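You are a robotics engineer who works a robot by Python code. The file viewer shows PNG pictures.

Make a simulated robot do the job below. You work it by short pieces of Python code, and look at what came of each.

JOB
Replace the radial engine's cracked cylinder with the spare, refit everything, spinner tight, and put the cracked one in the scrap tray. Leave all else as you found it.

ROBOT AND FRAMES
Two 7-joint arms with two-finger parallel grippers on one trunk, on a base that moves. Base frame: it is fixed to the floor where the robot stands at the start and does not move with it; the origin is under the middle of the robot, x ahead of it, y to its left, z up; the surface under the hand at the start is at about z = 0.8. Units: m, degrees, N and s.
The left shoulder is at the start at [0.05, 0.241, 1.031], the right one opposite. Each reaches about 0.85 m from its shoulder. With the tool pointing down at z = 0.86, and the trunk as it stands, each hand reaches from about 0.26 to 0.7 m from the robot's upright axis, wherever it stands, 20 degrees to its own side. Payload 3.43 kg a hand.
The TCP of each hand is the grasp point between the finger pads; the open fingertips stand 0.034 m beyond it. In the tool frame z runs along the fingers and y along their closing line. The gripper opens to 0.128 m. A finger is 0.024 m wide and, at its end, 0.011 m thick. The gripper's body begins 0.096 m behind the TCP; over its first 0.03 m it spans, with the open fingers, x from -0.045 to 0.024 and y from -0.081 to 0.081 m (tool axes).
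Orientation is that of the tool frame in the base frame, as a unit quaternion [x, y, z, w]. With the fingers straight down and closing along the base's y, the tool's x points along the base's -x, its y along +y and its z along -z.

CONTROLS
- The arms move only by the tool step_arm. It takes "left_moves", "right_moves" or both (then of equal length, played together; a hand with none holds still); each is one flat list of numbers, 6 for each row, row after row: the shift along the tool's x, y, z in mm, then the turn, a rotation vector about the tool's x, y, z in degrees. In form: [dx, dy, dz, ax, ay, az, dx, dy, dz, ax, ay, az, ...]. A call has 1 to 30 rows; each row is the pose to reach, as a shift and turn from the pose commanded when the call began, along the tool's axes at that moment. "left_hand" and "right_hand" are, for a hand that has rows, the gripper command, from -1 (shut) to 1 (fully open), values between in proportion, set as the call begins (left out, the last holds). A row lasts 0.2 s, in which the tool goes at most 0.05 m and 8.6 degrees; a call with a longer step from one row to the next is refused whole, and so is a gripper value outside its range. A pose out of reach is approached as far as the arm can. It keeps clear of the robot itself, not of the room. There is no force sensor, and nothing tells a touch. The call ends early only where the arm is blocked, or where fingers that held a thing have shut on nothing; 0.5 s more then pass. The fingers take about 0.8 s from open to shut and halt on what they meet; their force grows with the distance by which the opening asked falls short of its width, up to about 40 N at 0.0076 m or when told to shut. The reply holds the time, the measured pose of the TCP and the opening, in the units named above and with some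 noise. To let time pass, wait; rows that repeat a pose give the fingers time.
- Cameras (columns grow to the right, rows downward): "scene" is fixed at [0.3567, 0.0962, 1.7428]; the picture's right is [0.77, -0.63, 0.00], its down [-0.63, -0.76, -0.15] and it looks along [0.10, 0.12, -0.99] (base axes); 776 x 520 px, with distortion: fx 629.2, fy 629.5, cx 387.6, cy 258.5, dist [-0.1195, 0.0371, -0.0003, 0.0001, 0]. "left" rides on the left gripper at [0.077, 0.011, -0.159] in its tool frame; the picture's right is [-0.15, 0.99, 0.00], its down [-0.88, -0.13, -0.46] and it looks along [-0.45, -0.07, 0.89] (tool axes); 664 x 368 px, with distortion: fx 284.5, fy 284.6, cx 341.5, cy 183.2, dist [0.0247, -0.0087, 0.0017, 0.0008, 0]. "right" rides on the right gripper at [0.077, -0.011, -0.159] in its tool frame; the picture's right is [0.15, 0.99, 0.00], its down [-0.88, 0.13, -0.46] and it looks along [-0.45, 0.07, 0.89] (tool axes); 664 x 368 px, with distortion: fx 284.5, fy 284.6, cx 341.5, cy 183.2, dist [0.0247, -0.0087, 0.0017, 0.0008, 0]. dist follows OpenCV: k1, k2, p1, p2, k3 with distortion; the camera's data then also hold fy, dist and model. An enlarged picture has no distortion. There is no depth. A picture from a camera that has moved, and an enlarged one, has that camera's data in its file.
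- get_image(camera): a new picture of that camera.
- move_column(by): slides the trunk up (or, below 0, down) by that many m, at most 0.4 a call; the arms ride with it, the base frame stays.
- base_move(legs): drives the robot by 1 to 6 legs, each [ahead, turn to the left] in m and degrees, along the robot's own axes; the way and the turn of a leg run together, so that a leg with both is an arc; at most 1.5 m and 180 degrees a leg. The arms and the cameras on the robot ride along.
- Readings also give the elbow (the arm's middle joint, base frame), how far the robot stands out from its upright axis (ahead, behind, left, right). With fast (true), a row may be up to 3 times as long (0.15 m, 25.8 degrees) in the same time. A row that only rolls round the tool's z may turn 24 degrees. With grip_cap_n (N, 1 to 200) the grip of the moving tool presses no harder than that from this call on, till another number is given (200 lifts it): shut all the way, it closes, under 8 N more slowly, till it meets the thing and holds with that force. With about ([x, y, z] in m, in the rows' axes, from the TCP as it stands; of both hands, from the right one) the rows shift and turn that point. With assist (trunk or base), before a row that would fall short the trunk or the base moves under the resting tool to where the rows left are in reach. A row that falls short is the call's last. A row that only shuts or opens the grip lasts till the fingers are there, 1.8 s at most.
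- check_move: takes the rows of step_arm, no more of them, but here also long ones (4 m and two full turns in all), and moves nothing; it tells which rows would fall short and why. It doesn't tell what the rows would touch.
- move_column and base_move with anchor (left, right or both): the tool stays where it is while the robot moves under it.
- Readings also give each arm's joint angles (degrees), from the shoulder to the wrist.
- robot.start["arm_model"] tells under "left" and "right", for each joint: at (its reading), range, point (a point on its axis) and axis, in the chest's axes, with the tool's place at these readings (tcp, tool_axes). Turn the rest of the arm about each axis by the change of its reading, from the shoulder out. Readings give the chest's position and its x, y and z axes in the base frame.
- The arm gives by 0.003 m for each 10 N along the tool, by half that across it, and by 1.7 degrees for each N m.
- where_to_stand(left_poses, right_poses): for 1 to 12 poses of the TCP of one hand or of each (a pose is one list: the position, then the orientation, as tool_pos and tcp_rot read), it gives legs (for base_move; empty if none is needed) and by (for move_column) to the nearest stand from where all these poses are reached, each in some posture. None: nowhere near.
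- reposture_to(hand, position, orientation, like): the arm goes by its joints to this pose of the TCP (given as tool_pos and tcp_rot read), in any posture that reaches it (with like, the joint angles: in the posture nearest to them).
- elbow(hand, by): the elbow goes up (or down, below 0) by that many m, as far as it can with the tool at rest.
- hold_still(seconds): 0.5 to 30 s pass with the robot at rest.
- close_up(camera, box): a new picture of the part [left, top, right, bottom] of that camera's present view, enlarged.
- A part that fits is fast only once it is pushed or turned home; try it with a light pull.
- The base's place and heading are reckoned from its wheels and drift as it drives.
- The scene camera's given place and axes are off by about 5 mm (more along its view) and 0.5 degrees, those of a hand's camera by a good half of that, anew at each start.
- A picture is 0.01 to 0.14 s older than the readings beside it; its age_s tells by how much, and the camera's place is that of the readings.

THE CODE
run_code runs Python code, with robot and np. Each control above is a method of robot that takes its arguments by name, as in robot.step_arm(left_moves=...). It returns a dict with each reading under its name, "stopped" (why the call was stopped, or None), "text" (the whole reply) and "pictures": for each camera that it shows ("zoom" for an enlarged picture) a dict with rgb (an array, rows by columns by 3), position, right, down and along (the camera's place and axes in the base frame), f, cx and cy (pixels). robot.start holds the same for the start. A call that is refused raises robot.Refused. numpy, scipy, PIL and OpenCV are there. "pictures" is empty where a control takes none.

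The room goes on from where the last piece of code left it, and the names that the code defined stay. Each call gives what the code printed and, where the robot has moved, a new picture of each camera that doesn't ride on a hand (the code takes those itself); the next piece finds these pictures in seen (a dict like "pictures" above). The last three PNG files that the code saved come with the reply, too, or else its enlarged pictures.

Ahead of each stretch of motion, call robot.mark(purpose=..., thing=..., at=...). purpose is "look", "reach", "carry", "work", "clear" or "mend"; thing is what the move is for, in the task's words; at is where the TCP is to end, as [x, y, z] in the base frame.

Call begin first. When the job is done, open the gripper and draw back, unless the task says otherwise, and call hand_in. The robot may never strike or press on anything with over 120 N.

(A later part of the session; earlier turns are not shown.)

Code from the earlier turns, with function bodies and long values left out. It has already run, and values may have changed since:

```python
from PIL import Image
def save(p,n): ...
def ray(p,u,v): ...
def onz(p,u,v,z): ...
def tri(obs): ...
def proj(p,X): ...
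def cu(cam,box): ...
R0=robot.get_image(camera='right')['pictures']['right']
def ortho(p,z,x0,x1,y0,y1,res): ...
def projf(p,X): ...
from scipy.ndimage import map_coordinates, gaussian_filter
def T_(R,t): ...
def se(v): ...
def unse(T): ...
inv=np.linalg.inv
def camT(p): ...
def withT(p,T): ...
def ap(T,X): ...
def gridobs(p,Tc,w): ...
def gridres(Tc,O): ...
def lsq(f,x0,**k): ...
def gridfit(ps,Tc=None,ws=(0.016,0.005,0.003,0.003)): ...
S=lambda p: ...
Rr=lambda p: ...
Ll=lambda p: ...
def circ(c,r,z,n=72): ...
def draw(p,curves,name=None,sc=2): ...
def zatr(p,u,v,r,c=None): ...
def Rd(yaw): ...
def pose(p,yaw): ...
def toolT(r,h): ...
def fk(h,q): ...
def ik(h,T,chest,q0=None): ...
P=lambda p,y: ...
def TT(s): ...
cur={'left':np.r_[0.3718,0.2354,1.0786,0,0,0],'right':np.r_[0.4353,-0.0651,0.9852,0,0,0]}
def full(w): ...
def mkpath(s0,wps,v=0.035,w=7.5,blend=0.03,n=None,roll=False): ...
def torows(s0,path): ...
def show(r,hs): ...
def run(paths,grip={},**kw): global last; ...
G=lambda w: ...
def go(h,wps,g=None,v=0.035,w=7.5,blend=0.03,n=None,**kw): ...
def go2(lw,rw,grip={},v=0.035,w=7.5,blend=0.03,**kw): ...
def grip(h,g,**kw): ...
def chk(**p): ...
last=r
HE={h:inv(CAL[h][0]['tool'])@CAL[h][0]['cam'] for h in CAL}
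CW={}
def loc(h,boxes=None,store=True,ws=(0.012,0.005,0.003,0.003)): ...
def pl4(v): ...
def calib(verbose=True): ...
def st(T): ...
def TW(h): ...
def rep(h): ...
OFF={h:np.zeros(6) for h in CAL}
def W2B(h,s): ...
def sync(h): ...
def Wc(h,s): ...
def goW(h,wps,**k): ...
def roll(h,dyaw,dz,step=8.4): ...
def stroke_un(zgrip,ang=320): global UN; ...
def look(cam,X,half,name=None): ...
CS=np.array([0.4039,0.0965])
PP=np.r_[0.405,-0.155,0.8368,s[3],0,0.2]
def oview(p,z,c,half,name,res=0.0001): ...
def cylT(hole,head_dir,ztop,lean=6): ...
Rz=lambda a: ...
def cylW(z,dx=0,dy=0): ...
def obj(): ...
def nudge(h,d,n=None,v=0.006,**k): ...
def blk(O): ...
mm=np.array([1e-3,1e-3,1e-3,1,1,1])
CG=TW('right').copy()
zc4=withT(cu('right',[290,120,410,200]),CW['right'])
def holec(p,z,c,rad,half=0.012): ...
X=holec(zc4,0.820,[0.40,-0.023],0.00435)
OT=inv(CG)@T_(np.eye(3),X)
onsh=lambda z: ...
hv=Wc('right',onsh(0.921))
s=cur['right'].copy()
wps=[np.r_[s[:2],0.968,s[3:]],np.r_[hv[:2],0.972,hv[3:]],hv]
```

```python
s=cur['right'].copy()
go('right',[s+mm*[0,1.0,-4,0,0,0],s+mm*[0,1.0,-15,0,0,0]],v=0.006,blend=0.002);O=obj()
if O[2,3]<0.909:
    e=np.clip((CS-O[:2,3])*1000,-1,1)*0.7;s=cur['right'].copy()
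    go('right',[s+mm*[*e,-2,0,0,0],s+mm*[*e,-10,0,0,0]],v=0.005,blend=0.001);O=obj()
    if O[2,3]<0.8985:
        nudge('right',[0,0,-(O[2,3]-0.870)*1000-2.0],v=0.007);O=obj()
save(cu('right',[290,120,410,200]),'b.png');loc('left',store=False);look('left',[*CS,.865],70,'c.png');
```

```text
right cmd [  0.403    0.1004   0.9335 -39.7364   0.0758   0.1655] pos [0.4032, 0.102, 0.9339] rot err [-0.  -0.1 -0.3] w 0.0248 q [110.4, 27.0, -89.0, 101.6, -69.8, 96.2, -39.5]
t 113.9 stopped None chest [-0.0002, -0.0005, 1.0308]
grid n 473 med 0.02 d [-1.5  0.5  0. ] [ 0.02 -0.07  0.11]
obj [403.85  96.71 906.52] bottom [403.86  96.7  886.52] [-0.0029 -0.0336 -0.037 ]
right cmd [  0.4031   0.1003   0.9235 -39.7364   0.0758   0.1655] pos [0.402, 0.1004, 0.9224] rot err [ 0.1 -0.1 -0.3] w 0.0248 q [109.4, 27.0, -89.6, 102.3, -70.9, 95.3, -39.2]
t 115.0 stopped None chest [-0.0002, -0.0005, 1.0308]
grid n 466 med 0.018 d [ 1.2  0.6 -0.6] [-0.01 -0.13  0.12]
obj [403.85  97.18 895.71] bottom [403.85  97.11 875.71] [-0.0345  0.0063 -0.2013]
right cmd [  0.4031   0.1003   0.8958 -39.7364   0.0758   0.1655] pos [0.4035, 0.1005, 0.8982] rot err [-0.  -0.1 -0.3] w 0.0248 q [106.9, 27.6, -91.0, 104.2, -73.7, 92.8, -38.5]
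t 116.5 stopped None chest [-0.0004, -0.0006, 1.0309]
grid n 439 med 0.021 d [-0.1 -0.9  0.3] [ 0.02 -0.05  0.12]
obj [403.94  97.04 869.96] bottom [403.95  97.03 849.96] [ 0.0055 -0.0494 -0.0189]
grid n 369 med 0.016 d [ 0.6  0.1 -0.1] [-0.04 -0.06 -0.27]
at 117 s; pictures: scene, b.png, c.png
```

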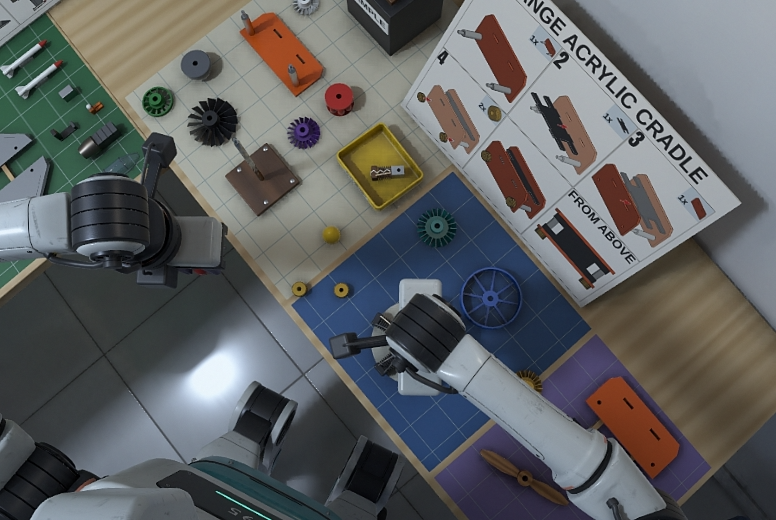

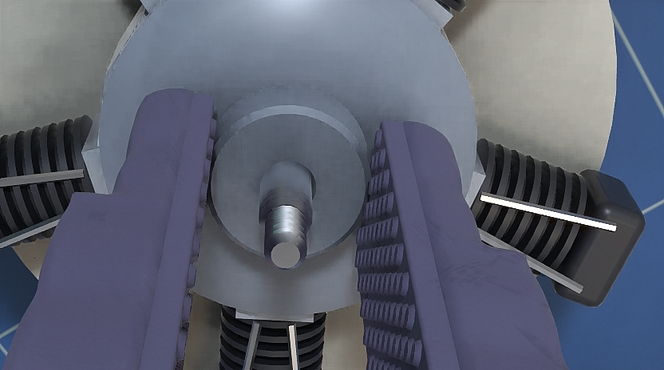

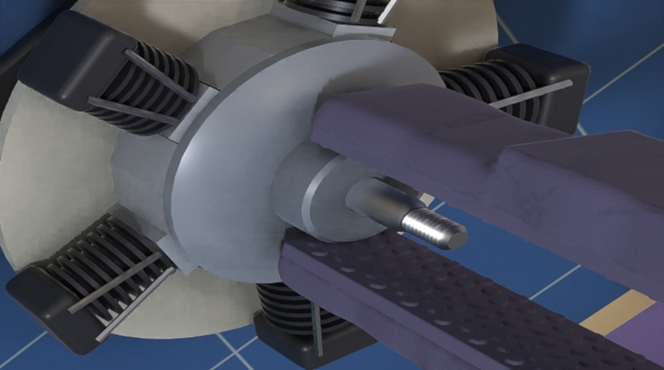

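```python
zpp=look('scene',[0.4046,-0.1584,.814],30);Xp=holec(zpp,0.814,[0.4046,-0.1584],0.00435)
robot.mark(purpose='clear',thing='engine front cover',at=(cur['right'][:3]+[0,0,0.06]).tolist())
s=cur['right'].copy()
run({'right':np.array([s+mm*[0,0,1.5,0,0,0],s+mm*[0,0,2,0,0,0],s+mm*[0,0,2.3,0,0,0]])},{'right':G(0.042)})
if last['right_width']>0.035:
    t=PP+[0,0,-0.0003,0,0,0];s=cur['right'].copy()
    robot.mark(purpose='reach',thing='propeller',at=t[:3].tolist())
    go('right',[s+[0,0,0.062,0,0,0],np.r_[0.405,-0.06,0.95,-62,0,0.2],t+[0,0,0.06,0,0,0],t],blend=[0.02,0.04,0.03],v=0.035)
    loc('right',store=False);rep('right')
    z=withT(cu('right',[300,130,400,200]),CW['right']);save(z,'a.png');holec(z,0.814,[0.4046,-0.1584],0.00435)
    look('scene',[*CS,.86],62,'b.png')
```

```text
hole [ 0.4041 -0.158   0.814 ] r 0.004350000000000001 score 5.301714615351107
right cmd [  0.4031   0.1003   0.8981 -39.7364   0.0758   0.1655] pos [0.4024, 0.1005, 0.9001] rot err [-0.  -0.1 -0.3] w 0.0417 q [107.0, 27.6, -90.9, 104.2, -73.6, 93.0, -38.5]
t 117.2 stopped None chest [-0.0002, -0.0005, 1.0308]
right cmd [  0.405   -0.155    0.8365 -70.9341   0.       0.2   ] pos [0.4067, -0.1536, 0.835] rot err [-0.  -0.  -0.2] w 0.0417 q [103.6, 81.5, -94.9, 135.9, -82.2, 94.7, -29.6]
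t 120.3 stopped None chest [-0.0006, -0.0004, 1.0318]
grid n 62 med 0.006 d [-1.1  0.9  0.6] [-0.1  -0.02 -0.04]
right W state [  0.4051  -0.1595   0.8352 -71.4419  -0.1255   0.1439] tip [ 0.405  -0.1595  0.8012]
hole [ 0.4042 -0.1577  0.814 ] r 0.004350000000000001 score 4.854796148236059
at 120 s; pictures: scene, a.png, b.png
```

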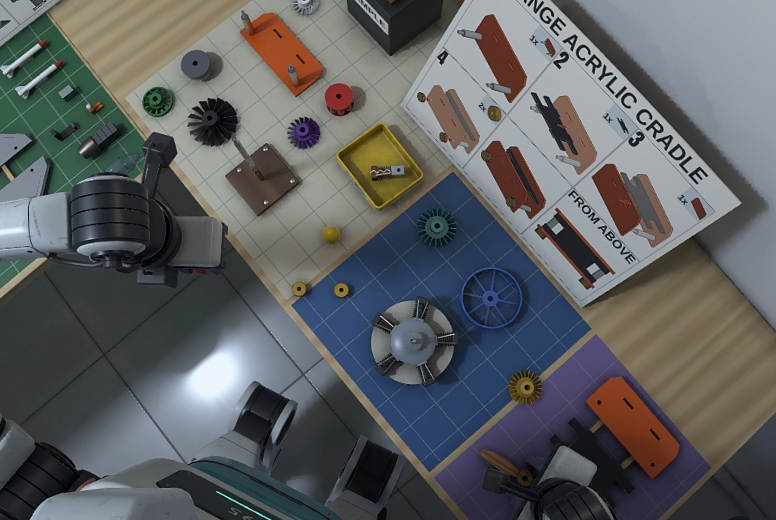

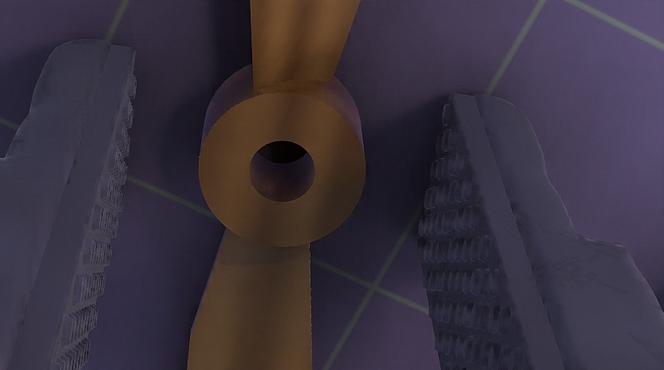

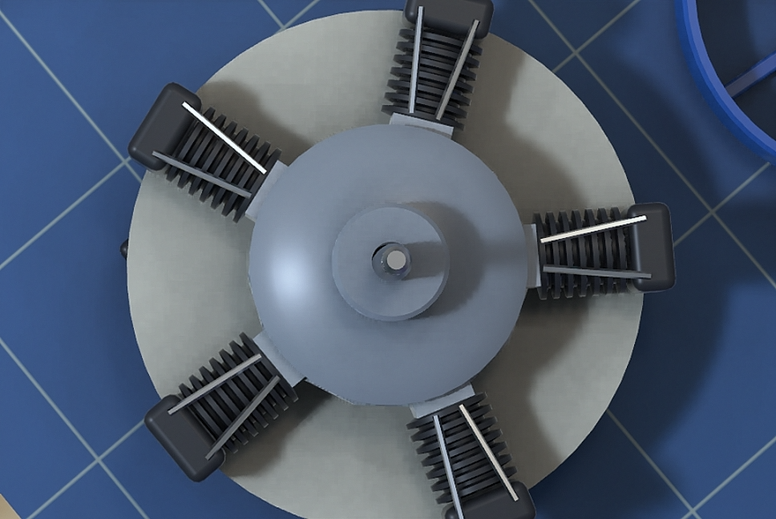

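```python
nudge('right',[-0.5,1.1,1.2],n=1,g=-1)
loc('right',store=False);rep('right');PG=TW('right').copy()
z=withT(cu('right',[300,130,400,200]),CW['right']);save(z,'a.png');X=holec(z,0.814,[0.4046,-0.1584],0.00435)
OT=inv(PG)@T_(np.eye(3),X)
OFF['right']=np.r_[0.0005,-0.0002,-0.0005,-0.2,0,0.1]
hv=Wc('right',onsh(0.915));print(hv);s=cur['right'].copy()
robot.mark(purpose='carry',thing='propeller',at=Wc('right',onsh(0.884))[:3].tolist())
wps=[s+[0,0,0.07,0,0,0],np.r_[0.405,-0.08,0.958,s[3:]],np.r_[hv[:2],0.962,hv[3:]],hv]
p=mkpath(s,wps,blend=[0.03,0.04,0.012],v=0.03)
c=robot.check_move(right_moves=torows(s,p))['text'];print(c,len(p))
if c.startswith('every'):
    run({'right':p});O=obj()
    save(cu('right',[300,130,400,200]),'b.png');loc('left',store=False);look('left',[*CS,.885],95,'c.png');
```

```text
right cmd [  0.4045  -0.1539   0.8377 -70.9341   0.       0.2   ] pos [0.4056, -0.154, 0.8366] rot err [-0.  -0.  -0.2] w 0.0205 q [103.7, 81.3, -94.7, 136.0, -82.0, 94.8, -29.3]
t 121.2 stopped None chest [-0.0006, -0.0004, 1.0318]
grid n 65 med 0.006 d [-0.2 -0.2  0.2] [-0.09  0.07 -0.03]
right W state [  0.4046  -0.1583   0.8366 -71.4127  -0.0808   0.0804] tip [ 0.4045 -0.1583  0.8026]
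hole [ 0.4042 -0.1577  0.814 ] r 0.004350000000000001 score 3.342619298896997
[  0.4028   0.0998   0.937  -70.926   -0.0817   0.1794]
every row is in reach 14
right cmd [  0.4028   0.0998   0.937  -70.926   -0.0817   0.1794] pos [0.4019, 0.1003, 0.9387] rot err [-0.   0.  -0.1] w 0.0205 q [113.3, 27.0, -91.8, 101.4, -67.7, 94.5, -9.2]
t 124.4 stopped None chest [-0.0006, -0.0004, 1.0313]
grid n 445 med 0.03 d [-0.1  0.5  1.1] [-0.08  0.06 -0.01]
obj [404.16  95.82 915.56] bottom [404.16  95.83 895.56] [-0.0184  0.0012  0.0076]
grid n 386 med 0.016 d [ 0.6  0.  -0.1] [-0.04 -0.06 -0.26]
at 124 s; pictures: scene, a.png, b.png, c.png
```

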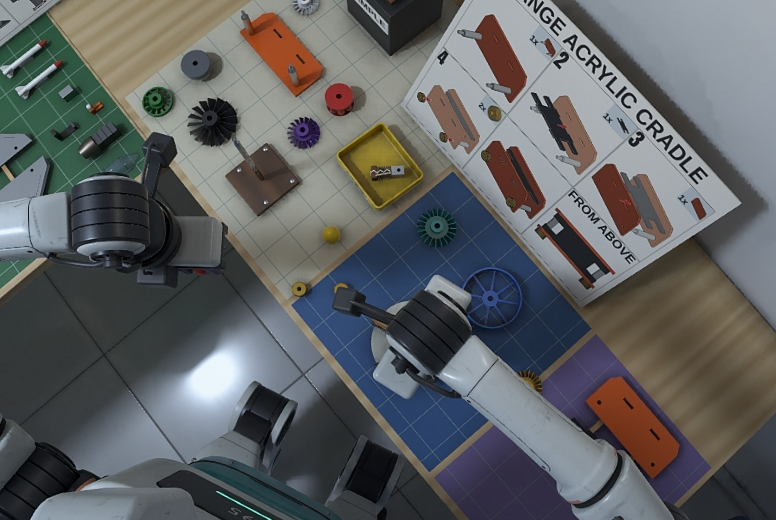

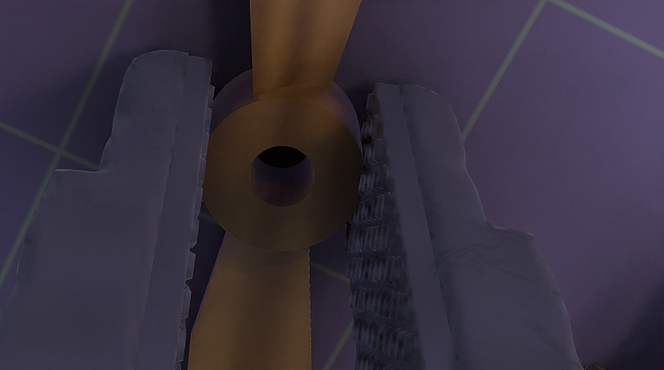

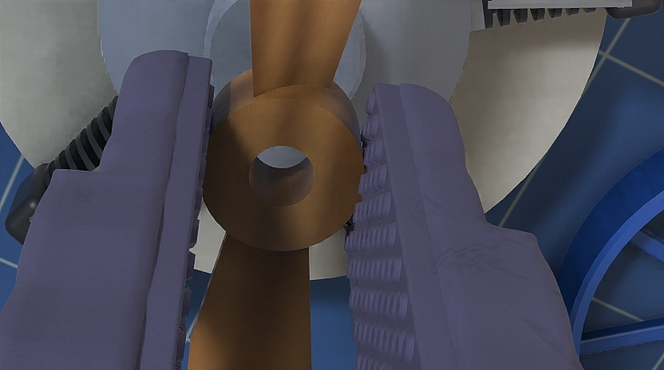

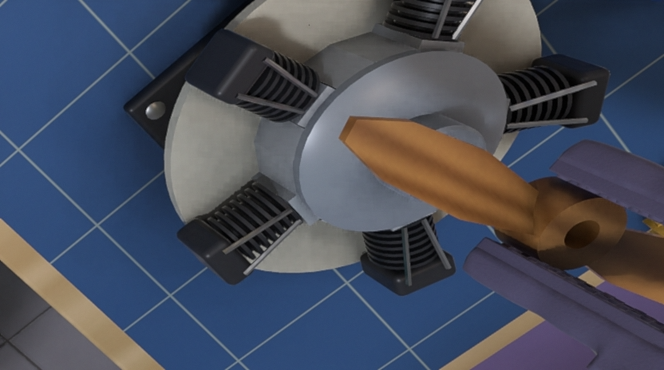

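```python
s=cur['right'].copy()
go('right',[s+mm*[-0.2,0.6,-4,0,0,0],s+mm*[-0.2,0.6,-15,0,0,0]],v=0.006,blend=0.002);O=obj()
if O[2,3]<0.902:
    e=np.clip((CS-O[:2,3])*1000,-1,1)*0.7;s=cur['right'].copy()
    go('right',[s+mm*[*e,-2,0,0,0],s+mm*[*e,-9,0,0,0]],v=0.005,blend=0.001);O=obj()
    if O[2,3]<0.8935:
        nudge('right',[0,0,-(O[2,3]-0.884)*1000-2.0],v=0.005);O=obj()
save(cu('right',[300,130,400,200]),'b.png');loc('left',store=False);look('left',[*CS,.88],70,'c.png');save(cu('left',[300,130,400,200]),'a.png')
```

```text
right cmd [  0.4026   0.1004   0.922  -70.926   -0.0817   0.1794] pos [0.4037, 0.1016, 0.9232] rot err [-0.   0.  -0.1] w 0.0205 q [111.9, 27.0, -92.6, 102.4, -69.2, 93.0, -8.7]
t 125.9 stopped None chest [0.0005, -0.0, 1.0313]
grid n 442 med 0.029 d [-1.8 -0.5  0.6] [-0.09  0.06 -0.03]
obj [403.89  97.27 900.1 ] bottom [403.88  97.27 880.1 ] [-0.0044  0.0049 -0.0047]
right cmd [  0.4026   0.0999   0.913  -70.926   -0.0817   0.1794] pos [0.4019, 0.1005, 0.9134] rot err [-0.   0.  -0.1] w 0.0205 q [111.0, 27.2, -93.1, 103.2, -70.2, 92.2, -8.4]
t 127.0 stopped None chest [0.0005, -0.0, 1.0313]
grid n 436 med 0.027 d [ 0.2 -0.1  0.2] [-0.1   0.09 -0.05]
obj [404.11  96.99 890.9 ] bottom [404.12  96.98 870.9 ] [ 0.0291 -0.0171 -0.0073]
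right cmd [  0.4026   0.0999   0.9041 -70.926   -0.0817   0.1794] pos [0.4016, 0.1017, 0.9062] rot err [-0.2  0.  -0.1] w 0.0205 q [110.3, 27.3, -93.5, 103.7, -71.0, 91.4, -8.1]
t 127.9 stopped None chest [0.0002, -0.0002, 1.0315]
grid n 424 med 0.026 d [-0.1  1.1  0.6] [-0.03  0.02 -0.1 ]
obj [403.77  96.99 883.79] bottom [403.79  97.   863.79] [ 0.0426 -0.0696  0.038 ]
grid n 378 med 0.017 d [ 0.6  0.2 -0.1] [-0.02 -0.06 -0.27]
at 128 s; pictures: scene, b.png, c.png, a.png
```

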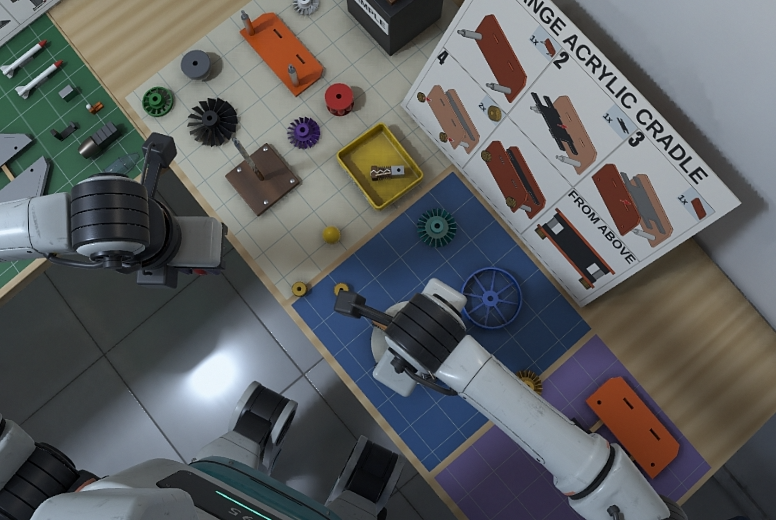

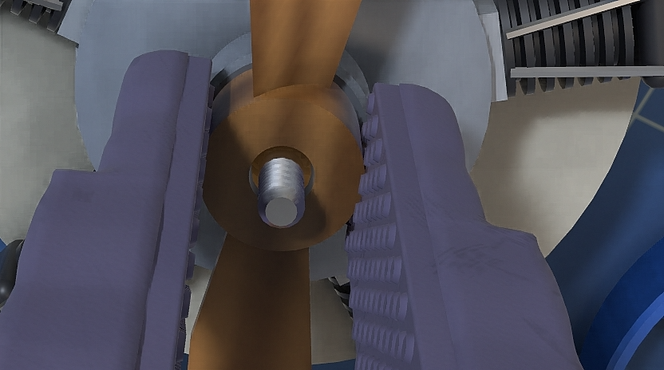

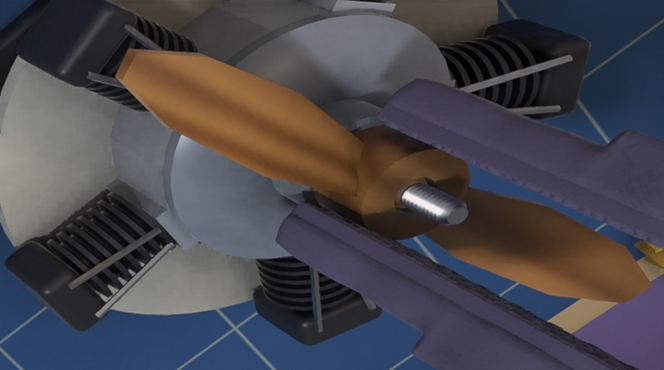

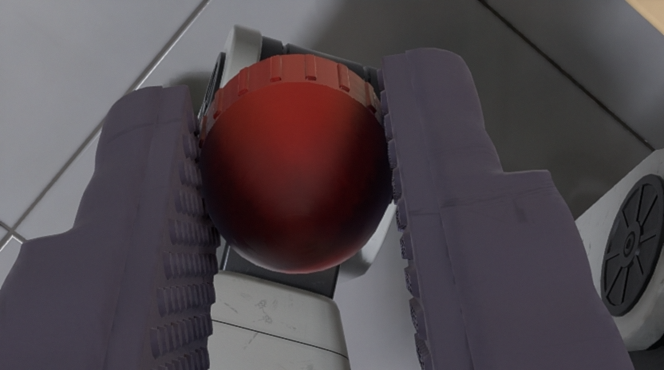

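```python
robot.mark(purpose='clear',thing='propeller',at=[0.44,-0.16,0.97])
s=cur['right'].copy()
run({'right':np.array([s+mm*[0,0,1.5,0,0,0],s+mm*[0,0,2,0,0,0],s+mm*[0,0,2.3,0,0,0]])},{'right':G(0.06)})
s=cur['right'].copy();sl=cur['left'].copy()
hl=np.r_[0.4015,0.1004,0.939,285.572,0.194,0.1442]
pr_=mkpath(s,[s+[0,0,0.055,0,0,0],[0.44,-0.16,0.97,0,0,0]],blend=0.022)
pl_=mkpath(sl,[hl+[0,0,0.035,0,0,0],hl],blend=0.02,v=0.03)
N=max(len(pr_),len(pl_)+4)
pr_=np.vstack([pr_]+[pr_[-1:]]*(N-len(pr_)));pl_=np.vstack([sl[None]]*(N-len(pl_))+[pl_])
c=robot.check_move(right_moves=torows(s,pr_),left_moves=torows(sl,pl_))['text'];print(c,N)
if c.startswith('every') and last['right_width']>0.04:
    robot.mark(purpose='carry',thing='spinner',at=[0.4015,0.1004,0.924])
    run({'right':pr_,'left':pl_});loc('left');rep('left');loc('right',store=False)
    save(cu('left',[300,130,400,200]),'a.png');look('right',[*CS,.895],50,'b.png')
```

```text
right cmd [  0.4026   0.0999   0.9064 -70.926   -0.0817   0.1794] pos [0.4015, 0.1018, 0.9061] rot err [-0.2  0.  -0.1] w 0.0597 q [110.3, 27.3, -93.5, 103.8, -71.0, 91.5, -8.1]
t 128.7 stopped None chest [0.0005, -0.0, 1.0313]
every row is in reach 17
right cmd [ 0.44 -0.16  0.97  0.    0.    0.  ] pos [0.4396, -0.1593, 0.9705] rot err [0.  0.  0.1] w 0.0597 q [112.0, 73.1, -78.8, 119.2, -67.0, 114.3, -103.1]
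left cmd [  0.4015   0.1004   0.939  285.572    0.194    0.1442] pos [0.4023, 0.1026, 0.9366] rot err [ 0.  -0.3  0.2] w 0.0243 q [135.0, -7.9, -119.8, 77.6, -35.9, 74.1, 145.0]
t 132.4 stopped None chest [0.0002, 0.0006, 1.0325]
grid n 397 med 0.036 d [-0.1  1.1  0.1] [ 0.   -0.03 -0.09]
left W state [  0.4041   0.0974   0.9372 -75.2565  -0.0958   0.1411] tip [0.404  0.0974 0.9032]
grid n 454 med 0.013 d [-0.5  0.8  0.2] [0.13 0.07 0.02]
at 132 s; pictures: scene, a.png, b.png
```

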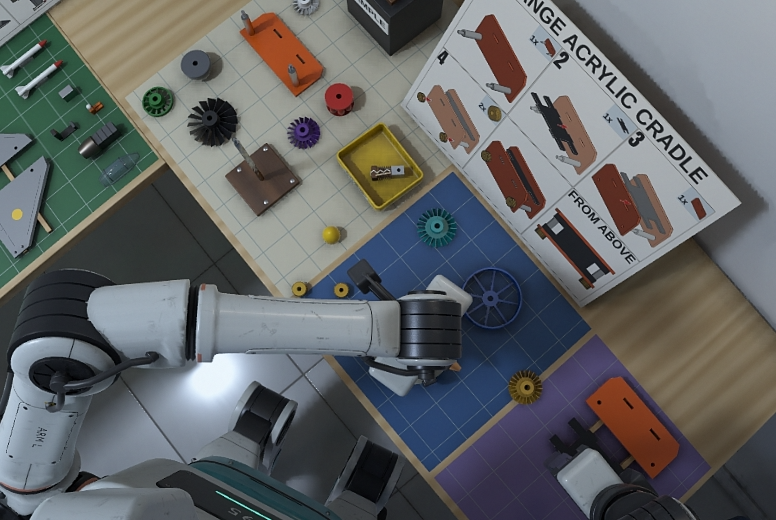

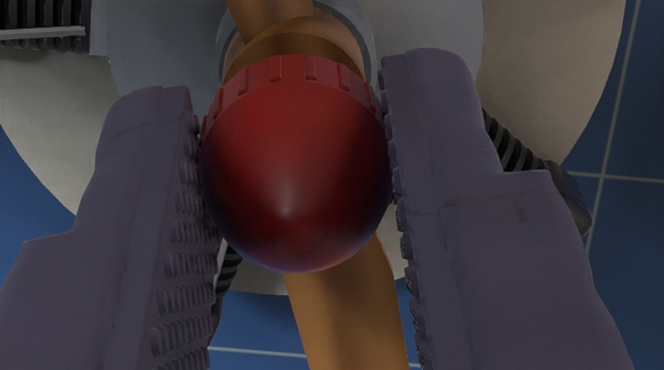

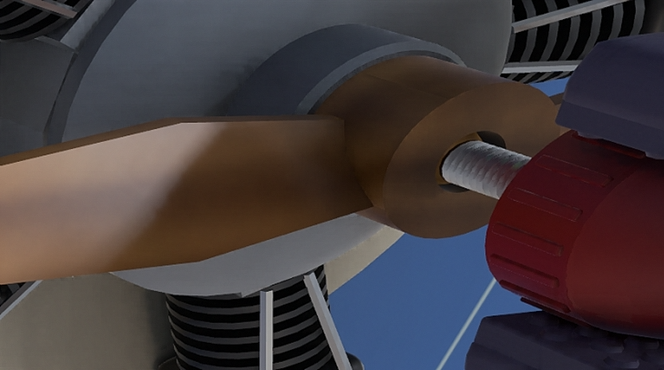

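```python
def lst():
    loc('left',store=False);w=st(TW('left'));print('L',(w[:3]*1000).round(2),w[3:].round(2));return w
s=cur['left'].copy()
go('left',[s+mm*[0,-0.6,-3,0,0,0],s+mm*[0,-0.6,-10.5,0,0,0]],v=0.004,blend=0.001);w=lst()
if w[2]<0.9295:
    nudge('left',[0,0,(0.9222-cur['left'][2])*1000],v=0.003);w=lst()
save(cu('left',[300,130,400,200]),'a.png');look('right',[*CS,.895],50,'b.png');
```

```text
left cmd [  0.4015   0.0998   0.9285 285.572    0.194    0.1442] pos [0.4017, 0.1003, 0.928] rot err [ 0.1 -0.2 -0.3] w 0.0243 q [134.5, -8.3, -120.3, 78.3, -36.2, 72.8, 145.9]
t 133.8 stopped None chest [0.0001, 0.0006, 1.0325]
grid n 388 med 0.033 d [ 0.3 -0.1  0.1] [-0.09  0.04 -0.08]
L [404.06  96.02 928.08] [-74.75  -0.11   0.15]
left cmd [  0.4015   0.0998   0.9222 285.572    0.194    0.1442] pos [0.4026, 0.1013, 0.9236] rot err [ 0.1 -0.2 -0.3] w 0.0243 q [134.1, -8.4, -120.5, 78.5, -36.4, 72.3, 145.9]
t 134.8 stopped None chest [-0.0006, 0.0001, 1.0328]
grid n 378 med 0.033 d [-0.9  0.7 -0.2] [-0.06  0.07 -0.04]
L [403.98  96.42 924.27] [-74.77  -0.07   0.11]
at 135 s; pictures: scene, a.png, b.png
```

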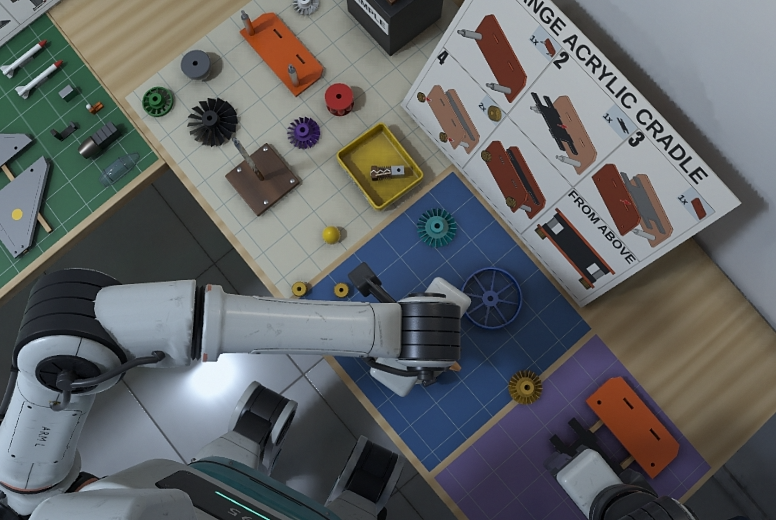

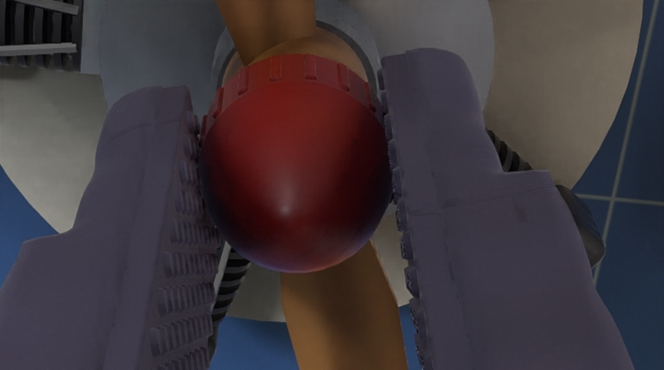

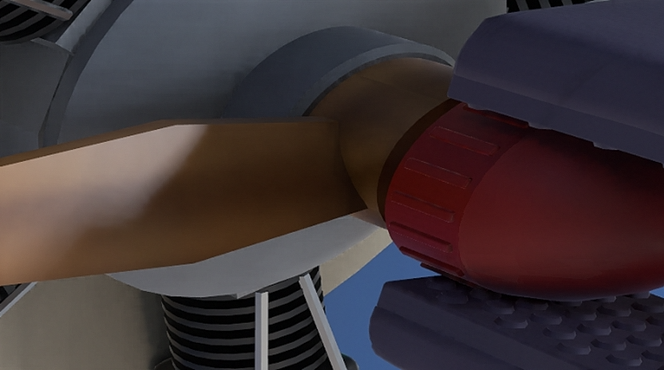

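```python
RB=None
u,v=projf(withT(R0,CW['right']),np.r_[CS,.895])[0];RB=[int(u-36),int(v-20),int(u+36),int(v+20)]
SV=[cu('right',RB)]
robot.mark(purpose='work',thing='spinner',at=[0.4015,0.1002,0.921])
def turn_on(ang,dz=-0.0008,rate=20):
    s=cur['left'].copy();s[1]=0.1002
    n=int(np.ceil((ang-12)/rate));a=s+[0,0,dz/2,-6,0,0];b=a+[0,0,0,-(ang-12),0,0]
    return run({'left':np.vstack([np.linspace(a,b,n+1),b+[0,0,dz/2,-6,0,0]])})
turn_on(320,rate=16);ON=320;w=lst()
save(cu('left',[300,130,400,200]),'a.png');SV.append(cu('right',RB));Image.fromarray(np.vstack([SV[-2]['rgb'],SV[-1]['rgb']])).save('b.png')
```

```text
Traceback (most recent call last):
  File "code56", line 4, in <module>
    SV=[cu('right',RB)]
        ~~^^^^^^^^^^^^
  File "code4", line 27, in cu
    def cu(cam,box): return robot.close_up(camera=cam,box=[int(b) for b in box])['pictures']['zoom']
                            ~~~~~~~~~~~~~~^^^^^^^^^^^^^^^^^^^^^^^^^^^^^^^^^^^^^^
Refused: 682 is not a number from 0 to 664
at 135 s; pictures: none, as the robot has not moved
```

```python
RB=[592,int(v-20),664,int(v+20)]
SV=[cu('right',RB)]
robot.mark(purpose='work',thing='spinner',at=[0.4015,0.1002,0.921])
def turn_on(ang,dz=-0.0008,rate=20):
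    s=cur['left'].copy();s[1]=0.1002
    n=int(np.ceil((ang-12)/rate));a=s+[0,0,dz/2,-6,0,0];b=a+[0,0,0,-(ang-12),0,0]
    return run({'left':np.vstack([np.linspace(a,b,n+1),b+[0,0,dz/2,-6,0,0]])})
turn_on(320,rate=16);ON=320;w=lst()
save(cu('left',[300,130,400,200]),'a.png');SV.append(cu('right',RB));Image.fromarray(np.vstack([SV[-2]['rgb'],SV[-1]['rgb']])).save('b.png')
```

```text
left cmd [  0.4015   0.1002   0.9214 -34.428    0.194    0.1442] pos [0.4027, 0.1015, 0.9244] rot err [ 0.2 -0.4 -0.3] w 0.0243 q [104.2, -1.7, -83.3, 79.1, -77.2, 98.5, -156.6]
t 139.6 stopped None chest [-0.0001, -0.0001, 1.0327]
grid n 455 med 0.025 d [-1.3 -0.7  1. ] [-0.07  0.11 -0.11]
L [403.98  96.63 923.43] [-34.61  -0.15  -0.16]
at 140 s; pictures: scene, a.png, b.png
```

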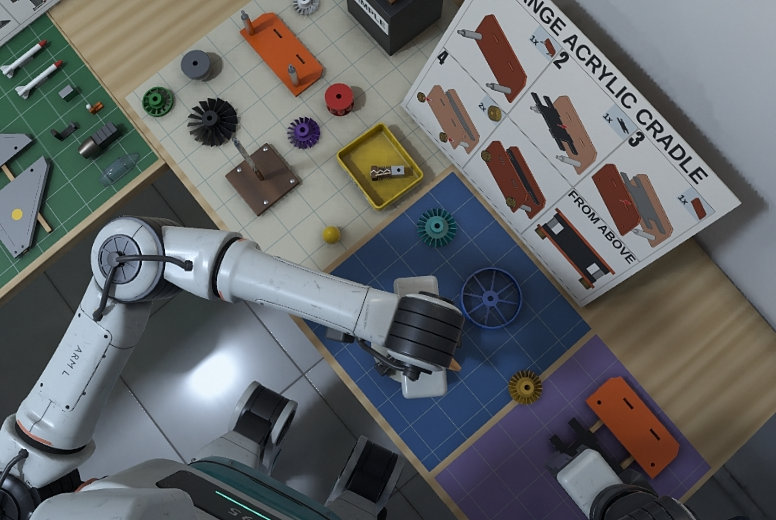

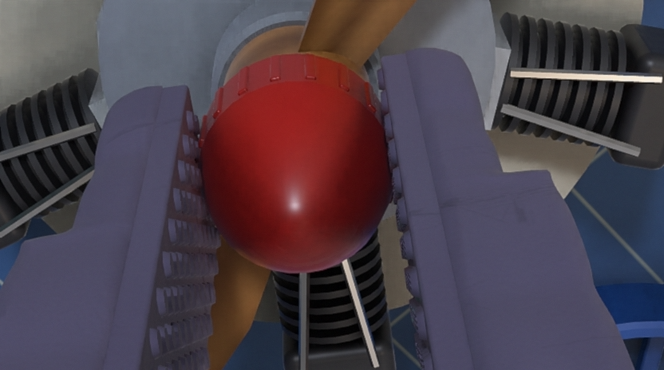

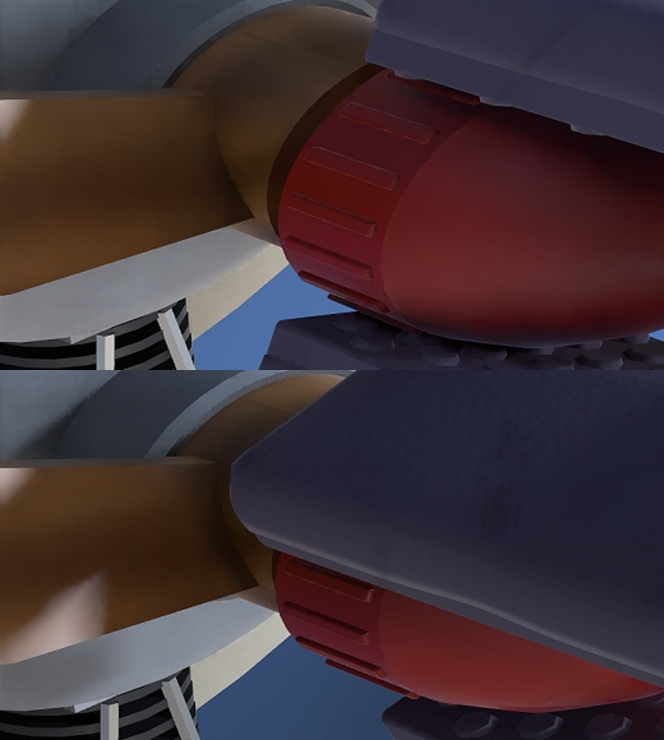

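```python
def regrip(zgrip,yaw=285.572):
    s=cur['left'].copy();s[2]=zgrip
    a=np.array([s]*3);b=mkpath(s,[np.r_[s[:3],yaw,s[4:]]],w=23)
    r=run({'left':np.vstack([a,b])},{'left':G(0.04)})
    if r['stopped']: return None
    grip('left',-1);SV.append(cu('right',RB));return lst()
ims=[]
for zg in (0.9228,0.9222,0.9216):
    w0=regrip(zg)
    if w0 is None: break
    i0=cu('left',[300,130,400,200])['rgb']
    r=turn_on(320,dz=-0.0012);ON+=320;w=lst();print('sink',(w0[2]-w[2])*1000,'ON',ON)
    ims.append(np.hstack([i0[:200,130:470],cu('left',[300,130,400,200])['rgb'][:200,130:470]]))
    if r['stopped'] or not 0.6<(w0[2]-w[2])*1000<1.1: break
Image.fromarray(np.vstack(ims)).save('a.png');Image.fromarray(np.vstack([x['rgb'] for x in SV[-3:]])).save('b.png')
```

```text
left cmd [  0.4015   0.1002   0.9228 285.572    0.194    0.1442] pos [0.4031, 0.1011, 0.9242] rot err [ 0.  -0.3 -0.5] w 0.0395 q [134.1, -8.3, -120.4, 78.7, -36.6, 72.2, 146.2]
t 143.7 stopped None chest [0.0001, -0.0015, 1.0312]
left cmd [  0.4015   0.1002   0.9228 285.572    0.194    0.1442] pos [0.4028, 0.1016, 0.9242] rot err [ 0.1 -0.2 -0.4] w 0.0247 q [134.0, -8.3, -120.4, 78.6, -36.6, 72.4, 146.1]
t 144.5 stopped None chest [-0.0001, -0.0016, 1.0312]
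grid n 379 med 0.034 d [-0.5 -0.   1.4] [-0.06 -0.12 -0.01]
L [404.01  96.61 923.16] [-74.72  -0.09   0.26]
left cmd [  0.4015   0.1002   0.9216 -34.428    0.194    0.1442] pos [0.4021, 0.0999, 0.9235] rot err [ 0.1 -0.2  0.2] w 0.0246 q [104.1, -1.7, -83.2, 79.0, -77.2, 98.7, -157.2]
t 148.5 stopped None chest [0.0003, -0.0005, 1.0306]
grid n 454 med 0.024 d [ 0.4 -1.6  0.8] [-0.11  0.04 -0.18]
L [403.86  96.71 922.33] [-35.17  -0.11  -0.05]
sink 0.8323885223785465 ON 640
left cmd [  0.4015   0.1002   0.9222 285.572    0.194    0.1442] pos [0.4034, 0.0997, 0.9226] rot err [ 0.1 -0.  -0.4] w 0.0401 q [132.9, -7.9, -119.3, 78.5, -38.3, 73.0, 147.1]
t 153.1 stopped None chest [-0.0002, 0.0011, 1.0325]
left cmd [  0.4015   0.1002   0.9222 285.572    0.194    0.1442] pos [0.403, 0.0996, 0.9226] rot err [ 0.1 -0.  -0.4] w 0.0248 q [132.9, -7.9, -119.2, 78.6, -38.4, 73.0, 147.1]
t 154.1 stopped None chest [-0.0003, 0.0011, 1.0325]
grid n 371 med 0.032 d [-0.3 -1.4  0.3] [-0.06 -0.13  0.03]
L [404.08  96.29 921.9 ] [-74.76   0.07   0.28]
left cmd [  0.4015   0.1002   0.921  -34.428    0.194    0.1442] pos [0.4029, 0.1017, 0.9213] rot err [ 0.1 -0.2 -0.2] w 0.0247 q [104.1, -1.7, -83.6, 79.0, -77.0, 98.4, -156.8]
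t 158.2 stopped None chest [0.0014, -0.001, 1.0316]
grid n 448 med 0.023 d [-0.8 -0.1  0.4] [-0.03 -0.12 -0.18]
L [404.16  96.6  921.1 ] [-34.77  -0.16   0.11]
sink 0.8001865443034717 ON 960
left cmd [  0.4015   0.1002   0.9216 285.572    0.194    0.1442] pos [0.4014, 0.1013, 0.9219] rot err [ 0.1 -0.2 -0.3] w 0.0398 q [133.0, -7.6, -119.1, 79.0, -38.5, 72.7, 147.3]
t 162.8 stopped None chest [0.0013, -0.0011, 1.0315]
left cmd [  0.4015   0.1002   0.9216 285.572    0.194    0.1442] pos [0.4018, 0.1016, 0.9218] rot err [-0.1 -0.2 -0.4] w 0.0249 q [132.9, -7.7, -119.1, 79.0, -38.6, 72.7, 147.3]
t 163.6 stopped None chest [0.0013, -0.001, 1.0315]
grid n 372 med 0.034 d [0.3 0.6 1.1] [-0.06 -0.06 -0.02]
L [403.98  96.28 921.35] [-74.76  -0.07   0.06]
left cmd [  0.4015   0.1002   0.9204 -34.428    0.194    0.1442] pos [0.4017, 0.1004, 0.9202] rot err [ 0.  -0.3  0.2] w 0.0249 q [104.0, -1.6, -83.7, 79.3, -77.2, 98.1, -157.0]
t 167.6 stopped None chest [0.0002, -0.0006, 1.0323]
grid n 447 med 0.024 d [ 0.6 -0.1  0. ] [-0.09  0.   -0.26]
L [404.13  96.56 920.41] [-35.11  -0.18  -0.09]
sink 0.9363935853454741 ON 1280
at 168 s; pictures: scene, a.png, b.png
```

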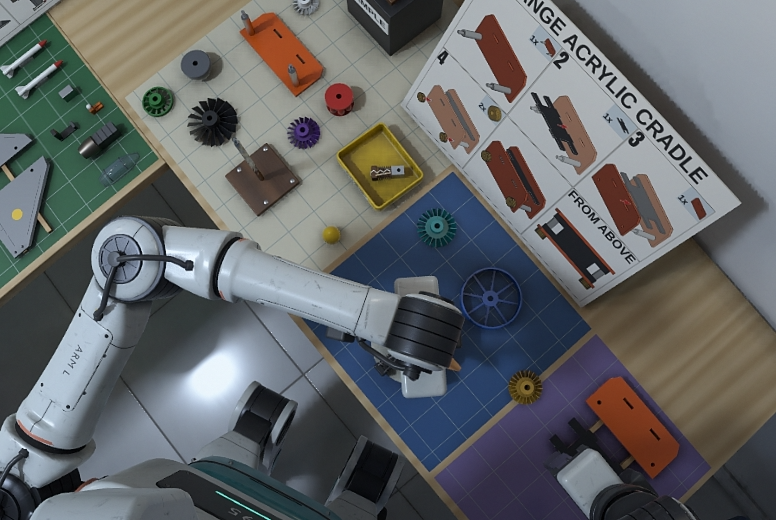

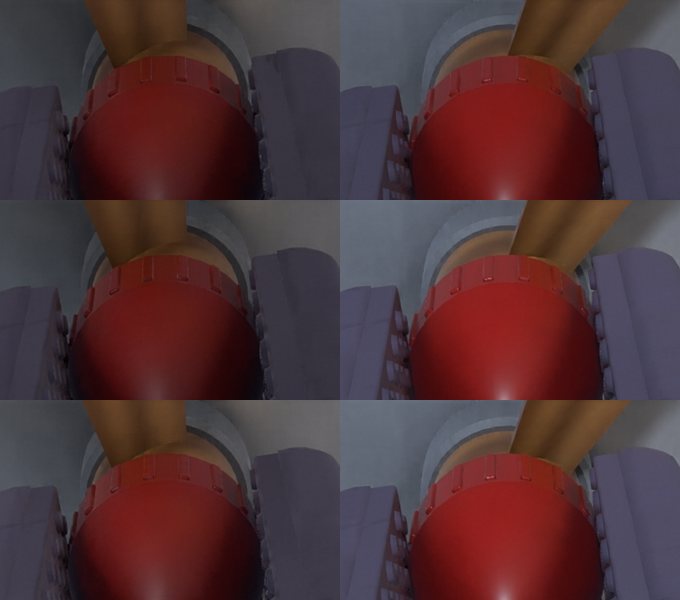

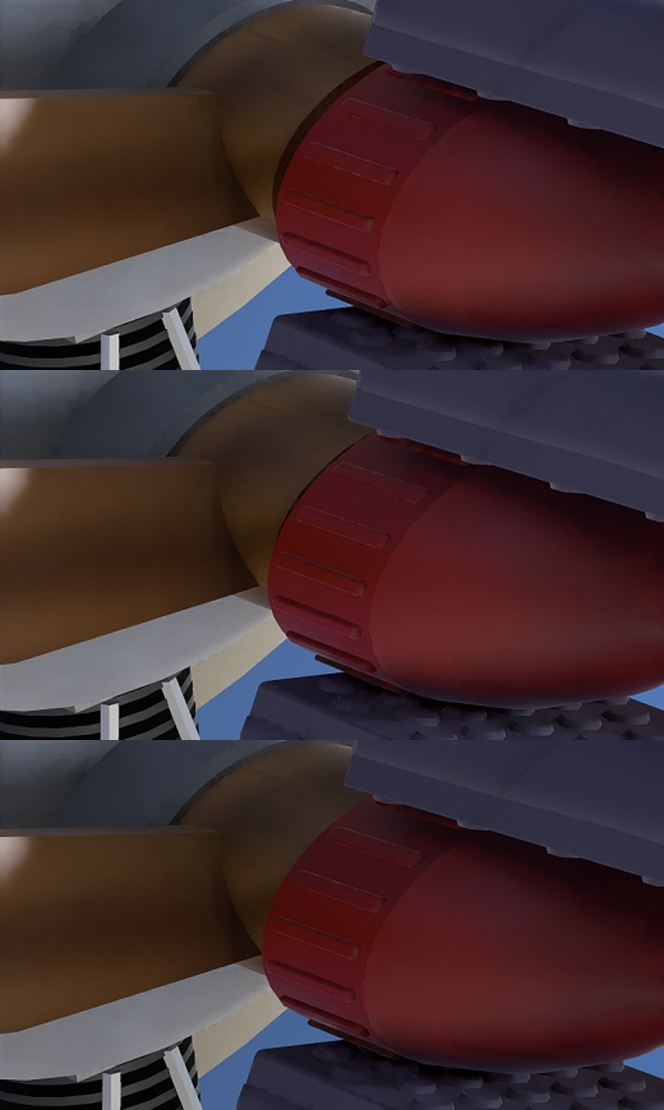

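```python
def ribphase(p,zt):
    q=withT(p,HE['left']);a=np.radians(np.arange(-50,30,0.25));im=p['rgb'].astype(float).sum(2);prof=0
    for dz in np.linspace(-0.002,0.002,9):
        uv=projf(q,np.c_[0.0133*np.cos(a),0.0133*np.sin(-a),np.full(len(a),zt+dz)]);prof=prof+map_coordinates(im,[uv[:,1],uv[:,0]],order=1)
    g=np.log(prof);g=abs(g-gaussian_filter(g,6))*np.hanning(len(a));c=((g-g.mean()*np.hanning(len(a))*2)*np.exp(1j*18*a)).sum()
    return round(float(np.degrees(np.angle(c))/18),1),round(float(abs(c)/g.sum()),2)
IM=[]
def probe():
    w=lst();p=cu('left',[315,132,375,165]);lag=(w[3]-(cur['left'][3]-0.687)+180)%360-180
    print('>> ON',ON,'z',round(w[2]*1000,2),'lag',round(lag,2),'rib',ribphase(p,0.031));IM.append(p['rgb'][30:230]);return w,lag
w0=regrip(0.9210);probe()
turn_on(130,dz=-0.0004,rate=14);ON+=130;probe()
Image.fromarray(np.vstack(IM[-4:])).save('a.png')
```

```text
left cmd [  0.4015   0.1002   0.921  285.572    0.194    0.1442] pos [0.4022, 0.1004, 0.92] rot err [-0.1 -0.1 -0.4] w 0.04 q [132.0, -7.3, -118.1, 78.8, -40.0, 73.3, 148.1]
t 172.0 stopped None chest [-0.0, 0.0002, 1.0311]
left cmd [  0.4015   0.1002   0.921  285.572    0.194    0.1442] pos [0.4016, 0.1002, 0.92] rot err [ 0.1 -0.1 -0.1] w 0.0252 q [131.9, -7.3, -118.0, 78.8, -40.0, 73.4, 147.9]
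t 172.7 stopped None chest [-0.0001, 0.0002, 1.0311]
grid n 374 med 0.034 d [ 0.4 -0.3 -0.1] [-0.08  0.06 -0.01]
L [404.06  96.24 920.14] [-74.96  -0.02   0.19]
grid n 373 med 0.034 d [ 0.4 -0.3 -0.1] [-0.08  0.06 -0.01]
L [404.06  96.25 920.14] [-74.96  -0.02   0.19]
>> ON 1280 z 920.14 lag 0.16 rib (1.6, 0.49)
left cmd [  0.4015   0.1002   0.9206 155.572    0.194    0.1442] pos [0.4022, 0.1005, 0.9202] rot err [-0.   0.2 -0.2] w 0.0252 q [116.8, -2.0, -99.2, 79.4, -61.9, 85.9, 28.8]
t 175.7 stopped None chest [0.0001, 0.0002, 1.0315]
grid n 387 med 0.017 d [0.5 0.4 0.7] [-0.01 -0.04 -0.05]
L [403.32  96.44 919.9 ] [155.1    0.16  -0.05]
>> ON 1410 z 919.9 lag 0.22 rib (1.7, 0.48)
at 176 s; pictures: scene, a.png
```

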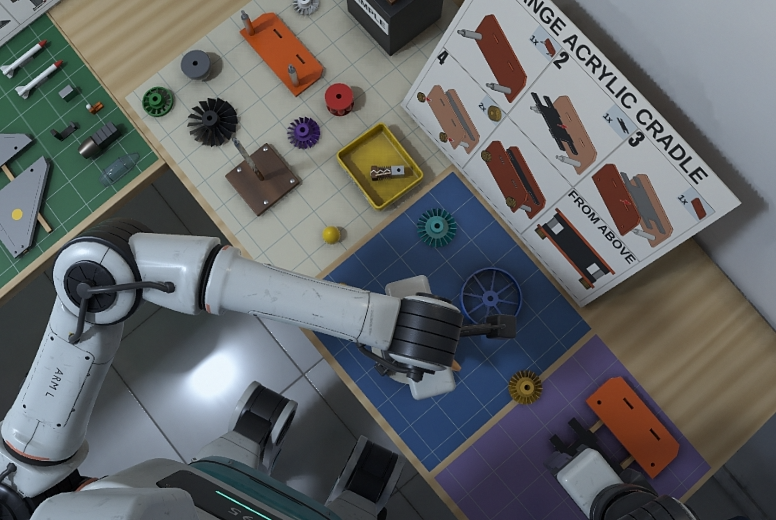

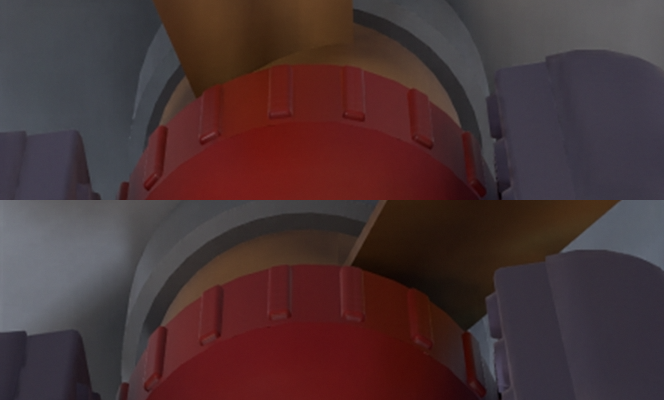

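```python
for k in range(4):
    go('left',[cur['left']+[0,0,-0.0002,-47,0,0]],w=8.3);ON+=47;w,lag=probe()
    rp=ribphase(cu('left',[315,132,375,165]),0.031)[0]
    if last['stopped'] or lag>0.75 or abs(rp-1.7)>1.2: break
Image.fromarray(np.vstack(IM[-5:])).save('a.png')
```

```text
left cmd [  0.4015   0.1002   0.9204 108.572    0.194    0.1442] pos [0.4024, 0.1005, 0.9205] rot err [ 0.1 -0.1 -0.4] w 0.0249 q [112.2, -1.8, -93.7, 78.8, -67.3, 90.5, -16.2]
t 177.6 stopped None chest [0.0001, 0.0002, 1.0315]
grid n 371 med 0.024 d [-0.2 -0.4  0.3] [ 0.04  0.24 -0.09]
L [403.88  96.02 920.1 ] [108.47   0.26   0.21]
>> ON 1457 z 920.1 lag 0.58 rib (-1.3, 0.51)
at 178 s; pictures: scene, a.png
```

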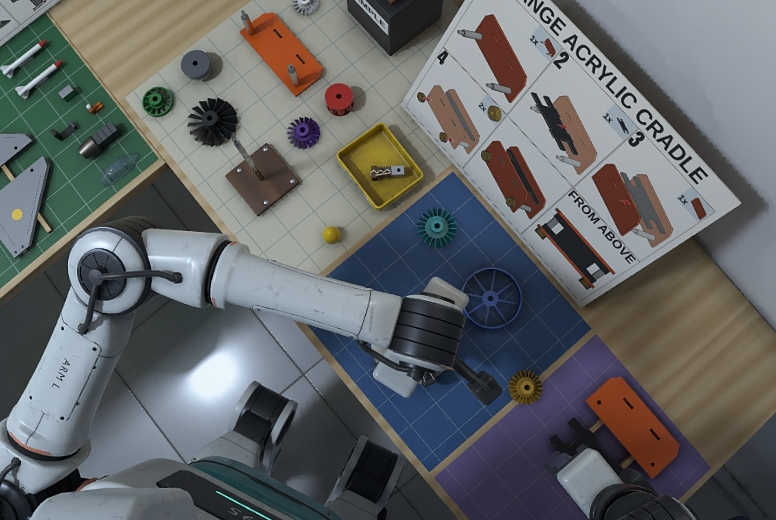

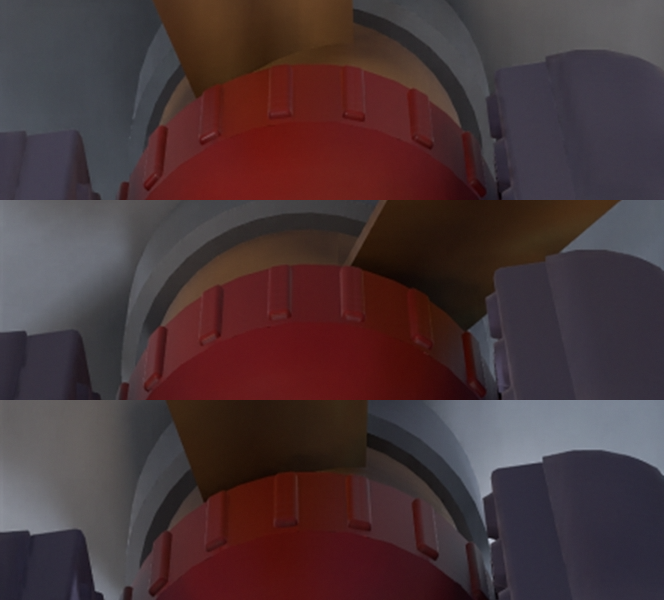

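```python
SV.append(cu('right',RB))
go('left',[cur['left']+[0,0,0,-13,0,0]],w=4);ON+=13;w,lag=probe();SV.append(cu('right',RB))
Image.fromarray(np.vstack(IM[-3:])).save('a.png');Image.fromarray(np.vstack([x['rgb'] for x in SV[-2:]])).save('b.png')
```

```text
left cmd [ 0.4015  0.1002  0.9204 95.572   0.194   0.1442] pos [0.4023, 0.1003, 0.9208] rot err [-0.   0.  -1.2] w 0.025 q [111.2, -1.8, -92.4, 78.8, -68.6, 91.5, -28.0]
t 178.8 stopped None chest [0.0001, 0.0002, 1.0315]
grid n 355 med 0.042 d [ 0.3 -0.9  0.3] [-0.12  0.05 -0.02]
L [403.81  95.82 920.42] [96.16  0.27  0.2 ]
>> ON 1470 z 920.42 lag 1.27 rib (-8.6, 0.46)
at 179 s; pictures: scene, a.png, b.png
```

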